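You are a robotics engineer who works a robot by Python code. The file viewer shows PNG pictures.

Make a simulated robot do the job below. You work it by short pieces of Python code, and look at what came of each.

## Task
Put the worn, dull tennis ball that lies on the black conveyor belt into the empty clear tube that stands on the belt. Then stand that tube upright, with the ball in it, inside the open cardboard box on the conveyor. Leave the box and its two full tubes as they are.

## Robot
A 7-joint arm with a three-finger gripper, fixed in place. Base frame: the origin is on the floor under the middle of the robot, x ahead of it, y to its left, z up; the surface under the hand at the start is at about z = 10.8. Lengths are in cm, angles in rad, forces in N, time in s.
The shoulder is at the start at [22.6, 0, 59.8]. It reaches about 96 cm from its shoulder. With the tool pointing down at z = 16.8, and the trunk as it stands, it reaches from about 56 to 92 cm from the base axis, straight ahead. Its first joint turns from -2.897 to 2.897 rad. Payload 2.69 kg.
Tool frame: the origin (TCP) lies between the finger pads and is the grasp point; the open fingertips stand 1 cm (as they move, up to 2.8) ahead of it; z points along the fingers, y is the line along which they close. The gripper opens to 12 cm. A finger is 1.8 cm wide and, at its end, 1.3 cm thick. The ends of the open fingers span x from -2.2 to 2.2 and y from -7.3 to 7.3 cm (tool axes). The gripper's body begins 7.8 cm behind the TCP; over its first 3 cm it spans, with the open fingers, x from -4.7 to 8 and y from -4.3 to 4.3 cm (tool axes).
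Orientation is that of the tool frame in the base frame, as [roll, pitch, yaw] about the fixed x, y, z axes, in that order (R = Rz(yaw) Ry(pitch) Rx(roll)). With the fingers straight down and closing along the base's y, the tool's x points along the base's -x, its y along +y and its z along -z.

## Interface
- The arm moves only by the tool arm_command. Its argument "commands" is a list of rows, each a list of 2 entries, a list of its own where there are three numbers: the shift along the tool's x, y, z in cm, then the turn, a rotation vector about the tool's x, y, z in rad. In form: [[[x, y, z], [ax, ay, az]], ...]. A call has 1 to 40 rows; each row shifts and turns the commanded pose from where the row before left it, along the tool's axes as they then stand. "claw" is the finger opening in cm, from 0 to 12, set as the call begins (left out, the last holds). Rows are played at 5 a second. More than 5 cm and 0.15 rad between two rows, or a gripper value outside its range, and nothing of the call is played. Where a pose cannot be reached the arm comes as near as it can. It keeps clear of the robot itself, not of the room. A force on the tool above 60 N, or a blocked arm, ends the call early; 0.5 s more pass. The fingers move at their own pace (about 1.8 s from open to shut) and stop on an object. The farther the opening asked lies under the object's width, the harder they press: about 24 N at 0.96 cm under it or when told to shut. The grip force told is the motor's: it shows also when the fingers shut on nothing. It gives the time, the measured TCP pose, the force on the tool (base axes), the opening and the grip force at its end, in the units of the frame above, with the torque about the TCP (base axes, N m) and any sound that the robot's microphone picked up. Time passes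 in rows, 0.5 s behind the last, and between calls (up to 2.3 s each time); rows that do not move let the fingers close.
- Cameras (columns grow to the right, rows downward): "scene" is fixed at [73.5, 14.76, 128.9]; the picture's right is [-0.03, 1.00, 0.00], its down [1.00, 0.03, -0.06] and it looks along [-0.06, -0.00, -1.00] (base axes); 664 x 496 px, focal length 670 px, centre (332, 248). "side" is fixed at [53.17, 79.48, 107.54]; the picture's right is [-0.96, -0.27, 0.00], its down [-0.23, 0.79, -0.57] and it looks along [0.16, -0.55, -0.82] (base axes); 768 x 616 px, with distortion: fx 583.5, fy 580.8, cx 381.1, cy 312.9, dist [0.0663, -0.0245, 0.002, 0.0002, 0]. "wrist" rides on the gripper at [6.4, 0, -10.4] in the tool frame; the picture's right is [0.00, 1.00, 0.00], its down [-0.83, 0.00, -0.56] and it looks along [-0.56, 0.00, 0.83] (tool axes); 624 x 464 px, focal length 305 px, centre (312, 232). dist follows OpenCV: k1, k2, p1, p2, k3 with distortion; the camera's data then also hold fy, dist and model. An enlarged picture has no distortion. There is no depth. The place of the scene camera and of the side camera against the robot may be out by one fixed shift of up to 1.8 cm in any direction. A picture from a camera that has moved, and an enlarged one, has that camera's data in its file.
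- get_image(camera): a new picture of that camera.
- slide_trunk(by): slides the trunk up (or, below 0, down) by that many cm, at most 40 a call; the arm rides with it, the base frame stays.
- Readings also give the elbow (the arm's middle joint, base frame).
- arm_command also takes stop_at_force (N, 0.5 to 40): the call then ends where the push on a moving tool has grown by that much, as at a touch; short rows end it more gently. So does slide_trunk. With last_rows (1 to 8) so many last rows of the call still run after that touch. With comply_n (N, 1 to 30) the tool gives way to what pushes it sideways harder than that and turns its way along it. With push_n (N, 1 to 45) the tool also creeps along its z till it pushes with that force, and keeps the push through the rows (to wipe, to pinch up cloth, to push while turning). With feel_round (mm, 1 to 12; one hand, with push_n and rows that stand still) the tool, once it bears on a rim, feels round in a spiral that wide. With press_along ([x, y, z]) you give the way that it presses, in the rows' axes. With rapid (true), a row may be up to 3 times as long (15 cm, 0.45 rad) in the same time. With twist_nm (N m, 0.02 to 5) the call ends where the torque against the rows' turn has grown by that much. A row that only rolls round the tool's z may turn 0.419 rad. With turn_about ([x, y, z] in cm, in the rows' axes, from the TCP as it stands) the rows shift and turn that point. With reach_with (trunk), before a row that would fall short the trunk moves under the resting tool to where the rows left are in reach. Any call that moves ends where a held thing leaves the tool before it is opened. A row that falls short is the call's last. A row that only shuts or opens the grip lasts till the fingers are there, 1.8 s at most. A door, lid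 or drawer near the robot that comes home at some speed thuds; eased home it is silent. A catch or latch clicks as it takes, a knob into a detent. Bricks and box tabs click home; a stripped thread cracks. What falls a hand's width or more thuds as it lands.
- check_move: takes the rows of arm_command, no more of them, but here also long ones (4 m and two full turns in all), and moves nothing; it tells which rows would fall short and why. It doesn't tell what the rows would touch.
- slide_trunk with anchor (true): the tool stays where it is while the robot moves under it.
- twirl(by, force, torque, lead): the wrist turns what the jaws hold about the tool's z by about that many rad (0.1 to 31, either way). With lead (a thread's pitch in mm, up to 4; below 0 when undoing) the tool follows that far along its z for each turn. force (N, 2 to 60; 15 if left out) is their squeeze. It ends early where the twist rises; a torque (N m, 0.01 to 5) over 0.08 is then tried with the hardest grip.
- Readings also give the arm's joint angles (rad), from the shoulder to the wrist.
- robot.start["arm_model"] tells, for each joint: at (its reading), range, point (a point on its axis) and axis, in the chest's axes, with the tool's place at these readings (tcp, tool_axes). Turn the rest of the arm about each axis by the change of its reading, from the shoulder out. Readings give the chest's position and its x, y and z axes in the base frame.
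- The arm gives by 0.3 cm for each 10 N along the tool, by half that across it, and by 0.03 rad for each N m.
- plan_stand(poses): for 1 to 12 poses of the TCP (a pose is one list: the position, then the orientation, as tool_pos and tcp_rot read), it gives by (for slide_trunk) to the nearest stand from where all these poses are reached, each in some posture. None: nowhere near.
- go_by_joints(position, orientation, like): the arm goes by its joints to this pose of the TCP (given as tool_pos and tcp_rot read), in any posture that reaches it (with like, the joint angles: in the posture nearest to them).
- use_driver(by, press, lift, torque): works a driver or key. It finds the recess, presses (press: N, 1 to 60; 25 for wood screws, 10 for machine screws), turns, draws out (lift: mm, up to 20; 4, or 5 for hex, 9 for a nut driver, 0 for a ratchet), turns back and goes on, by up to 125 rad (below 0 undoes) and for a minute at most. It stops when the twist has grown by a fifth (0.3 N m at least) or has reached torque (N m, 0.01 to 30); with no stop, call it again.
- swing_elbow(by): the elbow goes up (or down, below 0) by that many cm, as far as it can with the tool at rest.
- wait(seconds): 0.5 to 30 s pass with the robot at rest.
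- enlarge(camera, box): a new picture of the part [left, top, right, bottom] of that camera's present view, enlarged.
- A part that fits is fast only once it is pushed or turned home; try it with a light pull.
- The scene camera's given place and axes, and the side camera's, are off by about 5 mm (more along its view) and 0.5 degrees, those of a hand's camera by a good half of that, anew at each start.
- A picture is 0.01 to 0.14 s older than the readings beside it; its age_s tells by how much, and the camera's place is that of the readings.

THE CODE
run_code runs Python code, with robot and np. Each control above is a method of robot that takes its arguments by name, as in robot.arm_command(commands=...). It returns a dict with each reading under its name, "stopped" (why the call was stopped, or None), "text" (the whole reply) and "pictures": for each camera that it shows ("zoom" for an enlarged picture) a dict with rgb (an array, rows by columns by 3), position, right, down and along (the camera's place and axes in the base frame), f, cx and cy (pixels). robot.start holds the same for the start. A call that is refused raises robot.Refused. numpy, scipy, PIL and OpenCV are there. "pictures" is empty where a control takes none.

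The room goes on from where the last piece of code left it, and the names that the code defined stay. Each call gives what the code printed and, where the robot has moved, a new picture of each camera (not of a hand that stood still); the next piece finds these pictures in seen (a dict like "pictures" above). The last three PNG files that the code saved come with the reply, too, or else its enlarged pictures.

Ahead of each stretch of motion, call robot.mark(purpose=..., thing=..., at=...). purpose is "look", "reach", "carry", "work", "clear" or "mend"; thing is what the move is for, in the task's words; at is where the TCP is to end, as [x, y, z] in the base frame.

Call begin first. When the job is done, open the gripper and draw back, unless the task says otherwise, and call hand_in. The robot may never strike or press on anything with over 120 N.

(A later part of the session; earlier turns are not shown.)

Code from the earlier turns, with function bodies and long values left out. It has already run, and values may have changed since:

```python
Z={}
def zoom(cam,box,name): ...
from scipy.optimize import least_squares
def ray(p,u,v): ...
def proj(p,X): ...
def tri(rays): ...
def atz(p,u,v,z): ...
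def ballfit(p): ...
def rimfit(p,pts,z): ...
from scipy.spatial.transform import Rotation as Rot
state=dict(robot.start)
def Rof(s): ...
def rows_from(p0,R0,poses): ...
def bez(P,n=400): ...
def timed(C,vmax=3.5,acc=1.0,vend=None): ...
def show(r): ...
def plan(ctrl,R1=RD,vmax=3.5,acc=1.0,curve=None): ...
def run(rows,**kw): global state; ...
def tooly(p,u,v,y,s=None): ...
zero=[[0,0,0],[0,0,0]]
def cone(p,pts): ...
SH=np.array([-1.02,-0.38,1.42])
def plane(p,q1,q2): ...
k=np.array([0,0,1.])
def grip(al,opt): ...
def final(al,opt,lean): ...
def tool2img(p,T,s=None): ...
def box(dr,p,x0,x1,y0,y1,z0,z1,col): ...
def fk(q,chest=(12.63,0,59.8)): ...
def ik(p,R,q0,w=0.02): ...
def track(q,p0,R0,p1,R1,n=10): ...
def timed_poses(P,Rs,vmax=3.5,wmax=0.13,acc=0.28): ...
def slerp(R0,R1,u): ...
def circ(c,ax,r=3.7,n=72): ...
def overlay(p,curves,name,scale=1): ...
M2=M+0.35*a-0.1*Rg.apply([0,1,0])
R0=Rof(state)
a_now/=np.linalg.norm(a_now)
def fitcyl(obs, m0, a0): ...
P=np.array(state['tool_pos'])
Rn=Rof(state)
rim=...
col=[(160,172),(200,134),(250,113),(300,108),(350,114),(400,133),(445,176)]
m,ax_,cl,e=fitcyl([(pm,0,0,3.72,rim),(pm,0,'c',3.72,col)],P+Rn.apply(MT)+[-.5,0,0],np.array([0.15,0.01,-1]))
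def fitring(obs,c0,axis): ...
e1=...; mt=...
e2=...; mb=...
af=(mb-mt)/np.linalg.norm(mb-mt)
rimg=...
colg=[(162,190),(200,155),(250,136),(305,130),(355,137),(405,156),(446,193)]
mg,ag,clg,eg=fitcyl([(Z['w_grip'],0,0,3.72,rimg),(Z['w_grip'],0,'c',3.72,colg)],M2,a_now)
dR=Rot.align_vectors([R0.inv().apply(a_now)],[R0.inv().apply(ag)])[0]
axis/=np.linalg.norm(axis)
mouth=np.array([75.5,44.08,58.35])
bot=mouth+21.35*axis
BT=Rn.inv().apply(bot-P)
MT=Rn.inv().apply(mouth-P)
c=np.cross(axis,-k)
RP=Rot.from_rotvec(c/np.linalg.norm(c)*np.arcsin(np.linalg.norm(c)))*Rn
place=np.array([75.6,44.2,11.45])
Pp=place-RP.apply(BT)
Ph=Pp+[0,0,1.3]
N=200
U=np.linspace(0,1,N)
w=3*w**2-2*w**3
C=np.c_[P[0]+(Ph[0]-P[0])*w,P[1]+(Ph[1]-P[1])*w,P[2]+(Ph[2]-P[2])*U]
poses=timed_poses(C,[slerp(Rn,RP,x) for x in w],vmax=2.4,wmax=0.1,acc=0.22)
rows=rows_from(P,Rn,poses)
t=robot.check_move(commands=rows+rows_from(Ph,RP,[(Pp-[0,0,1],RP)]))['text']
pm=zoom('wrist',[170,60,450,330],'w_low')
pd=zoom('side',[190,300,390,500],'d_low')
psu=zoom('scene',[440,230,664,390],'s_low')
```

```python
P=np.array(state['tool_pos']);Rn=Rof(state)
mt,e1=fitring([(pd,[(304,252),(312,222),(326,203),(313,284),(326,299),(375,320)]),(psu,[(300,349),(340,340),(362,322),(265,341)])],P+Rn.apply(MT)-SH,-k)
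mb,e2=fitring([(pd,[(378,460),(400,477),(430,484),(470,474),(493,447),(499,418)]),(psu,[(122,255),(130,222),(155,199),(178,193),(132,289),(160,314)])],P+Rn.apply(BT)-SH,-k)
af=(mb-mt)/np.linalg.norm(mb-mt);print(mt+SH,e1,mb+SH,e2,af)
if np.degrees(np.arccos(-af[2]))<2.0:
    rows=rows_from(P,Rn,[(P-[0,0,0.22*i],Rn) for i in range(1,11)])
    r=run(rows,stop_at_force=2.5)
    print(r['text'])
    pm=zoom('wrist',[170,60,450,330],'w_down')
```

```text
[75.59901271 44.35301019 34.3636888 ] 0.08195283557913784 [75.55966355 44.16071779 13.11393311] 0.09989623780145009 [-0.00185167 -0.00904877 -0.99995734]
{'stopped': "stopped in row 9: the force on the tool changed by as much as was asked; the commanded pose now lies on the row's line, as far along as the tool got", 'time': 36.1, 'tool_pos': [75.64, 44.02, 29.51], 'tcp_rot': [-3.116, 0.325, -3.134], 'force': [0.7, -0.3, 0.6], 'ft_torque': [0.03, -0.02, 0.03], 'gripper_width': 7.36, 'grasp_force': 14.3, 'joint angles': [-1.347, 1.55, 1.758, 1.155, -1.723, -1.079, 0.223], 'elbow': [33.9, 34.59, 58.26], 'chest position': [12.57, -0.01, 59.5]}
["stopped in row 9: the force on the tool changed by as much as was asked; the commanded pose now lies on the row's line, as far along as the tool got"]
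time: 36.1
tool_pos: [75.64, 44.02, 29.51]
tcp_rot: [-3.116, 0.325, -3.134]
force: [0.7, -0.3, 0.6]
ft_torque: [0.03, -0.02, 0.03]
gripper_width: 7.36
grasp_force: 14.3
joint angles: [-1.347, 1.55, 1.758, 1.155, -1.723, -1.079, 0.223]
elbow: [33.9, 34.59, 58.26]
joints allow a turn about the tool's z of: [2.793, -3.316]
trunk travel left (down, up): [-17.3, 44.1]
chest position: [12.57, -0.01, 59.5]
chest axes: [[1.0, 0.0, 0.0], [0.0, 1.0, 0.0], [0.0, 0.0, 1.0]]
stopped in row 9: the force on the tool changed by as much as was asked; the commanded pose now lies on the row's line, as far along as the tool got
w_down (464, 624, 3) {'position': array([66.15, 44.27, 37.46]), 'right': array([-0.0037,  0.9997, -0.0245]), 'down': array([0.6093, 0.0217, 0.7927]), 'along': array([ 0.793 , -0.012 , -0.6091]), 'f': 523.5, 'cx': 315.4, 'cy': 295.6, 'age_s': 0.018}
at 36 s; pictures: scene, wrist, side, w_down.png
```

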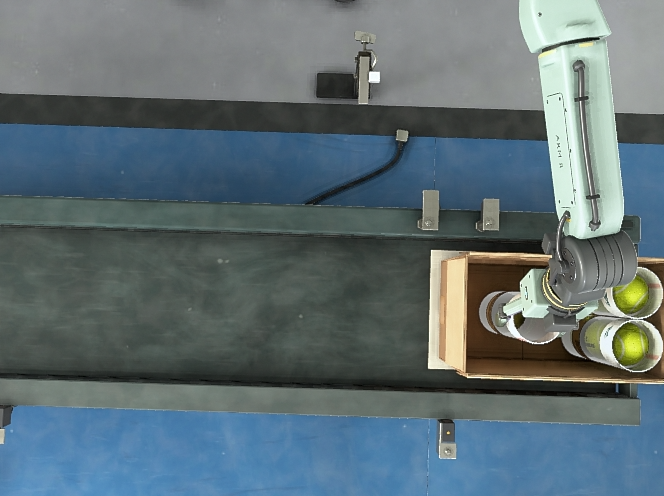

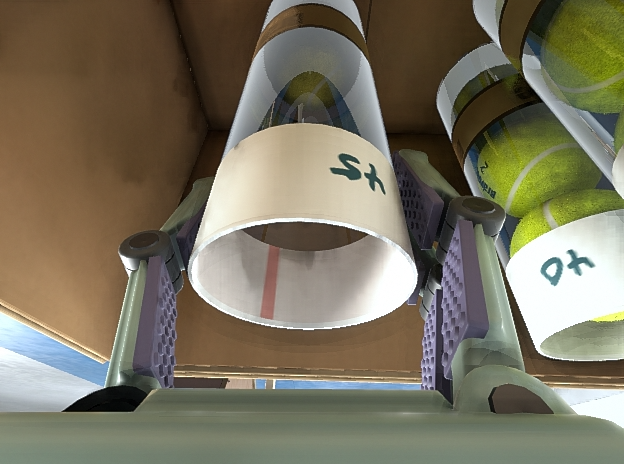

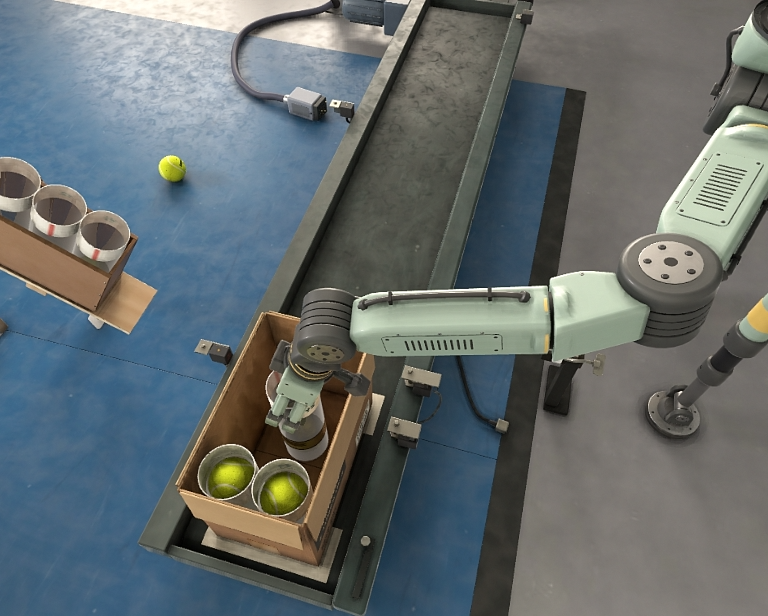

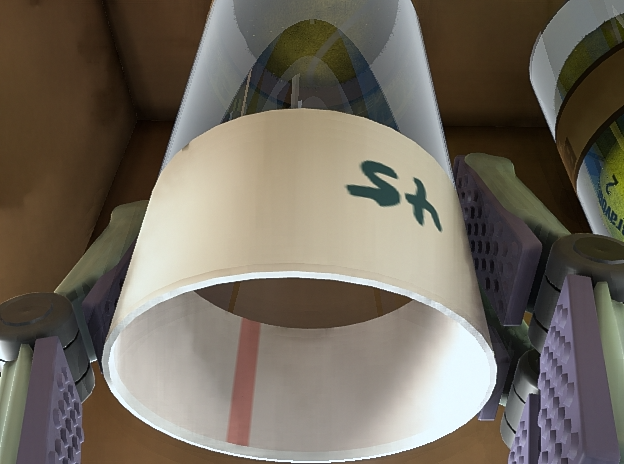

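```python
P=np.array(state['tool_pos']);Rn=Rof(state)
out=P+[-9,-6,21]
robot.mark(purpose='clear',thing='clear tube with the ball in it',at=out.tolist())
r=run([zero]*2,claw=10.0)
if r['gripper_width']>9.6 and np.linalg.norm(r['force'])<3:
    rows=plan([P+[0,0,9],P+[0,0,17],out],R1=Rn,vmax=3.0,acc=0.6)
    t=robot.check_move(commands=rows)['text'];print(t)
    if 'every row' in t: r=run(rows)
psu=zoom('scene',[420,220,664,400],'s_end')
pd=zoom('side',[160,290,400,590],'d_end')
```

```text
{'stopped': None, 'time': 37.1, 'tool_pos': [75.64, 44.01, 29.51], 'tcp_rot': [-3.116, 0.325, -3.134], 'force': [-0.6, -0.6, -0.3], 'ft_torque': [0.0, 0.0, 0.0], 'gripper_width': 10.01, 'grasp_force': 0.1, 'joint angles': [-1.347, 1.55, 1.758, 1.155, -1.723, -1.079, 0.223], 'elbow': [33.9, 34.59, 58.26], 'chest position': [12.57, -0.01, 59.5]}
[]
every row is in reach
{'stopped': None, 'time': 40.2, 'tool_pos': [66.62, 38.18, 50.68], 'tcp_rot': [-3.118, 0.325, -3.134], 'force': [-0.9, -0.1, 0.0], 'ft_torque': [0.0, 0.0, 0.0], 'gripper_width': 10.01, 'grasp_force': 0.0, 'joint angles': [-1.653, 1.862, 1.506, 1.618, -1.892, -1.295, 0.017], 'elbow': [23.06, 34.68, 70.29], 'chest position': [12.61, -0.06, 59.77]}
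[]
s_end (496, 664, 3) {'position': array([ 73.5 ,  14.76, 128.9 ]), 'right': array([-0.0327,  0.9995,  0.    ]), 'down': array([ 0.9976,  0.0326, -0.0613]), 'along': array([-0.0613, -0.002 , -0.9981]), 'f': 1824.1, 'cx': -239.5, 'cy': 79.3, 'age_s': 0.101}
d_end (614, 768, 3) {'position': array([ 53.17,  79.48, 107.54]), 'right': array([-0.9616, -0.2743,  0.    ]), 'down': array([-0.2257,  0.7912, -0.5684]), 'along': array([ 0.1559, -0.5466, -0.8227]), 'f': 1207.6, 'cx': 591.1, 'cy': 47.4, 'age_s': 0.072}
at 40 s; pictures: scene, wrist, side, s_end.png, d_end.png
```

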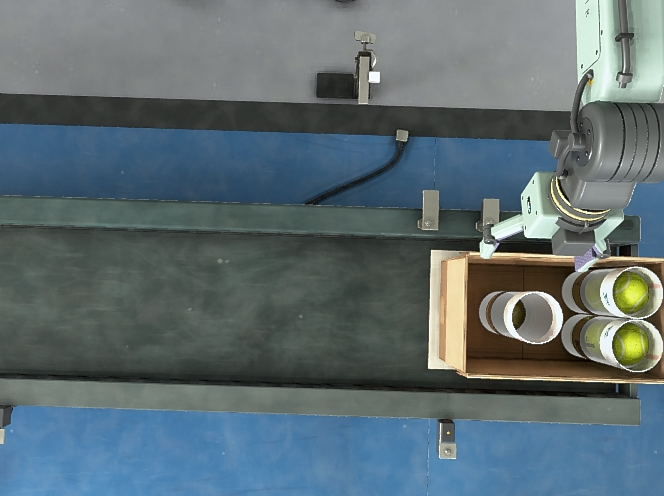

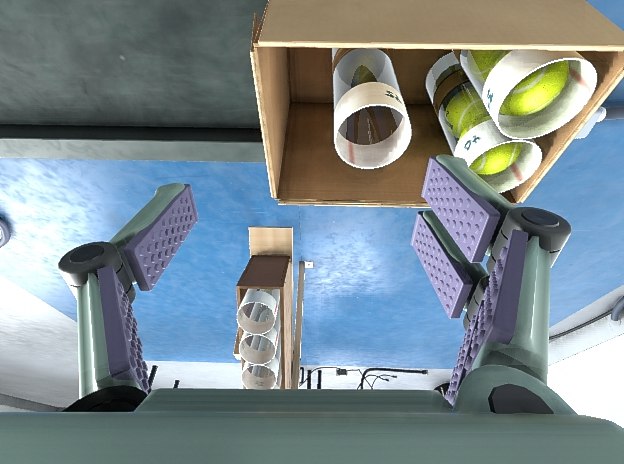

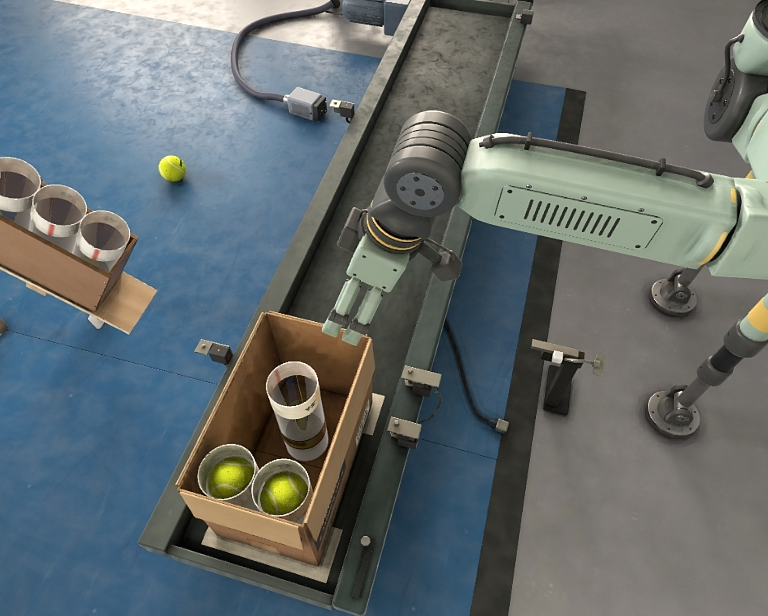

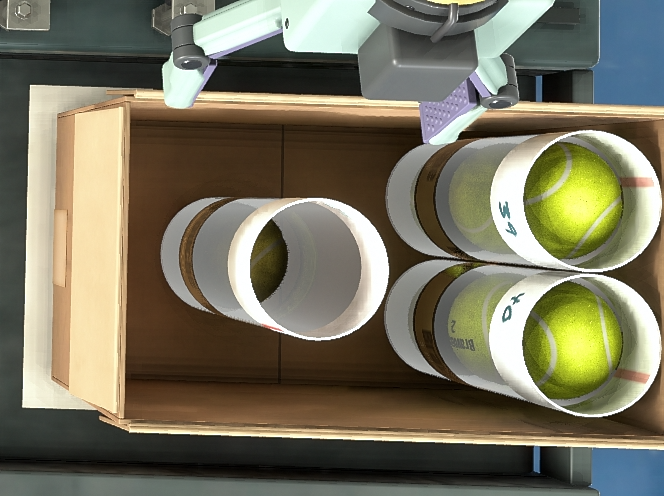

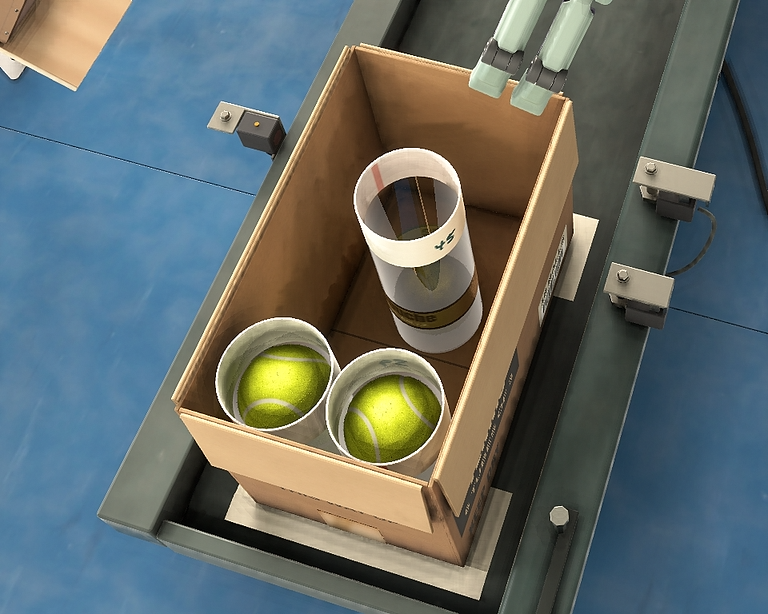

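Request:
hand_in()

```text
Handed in.
```

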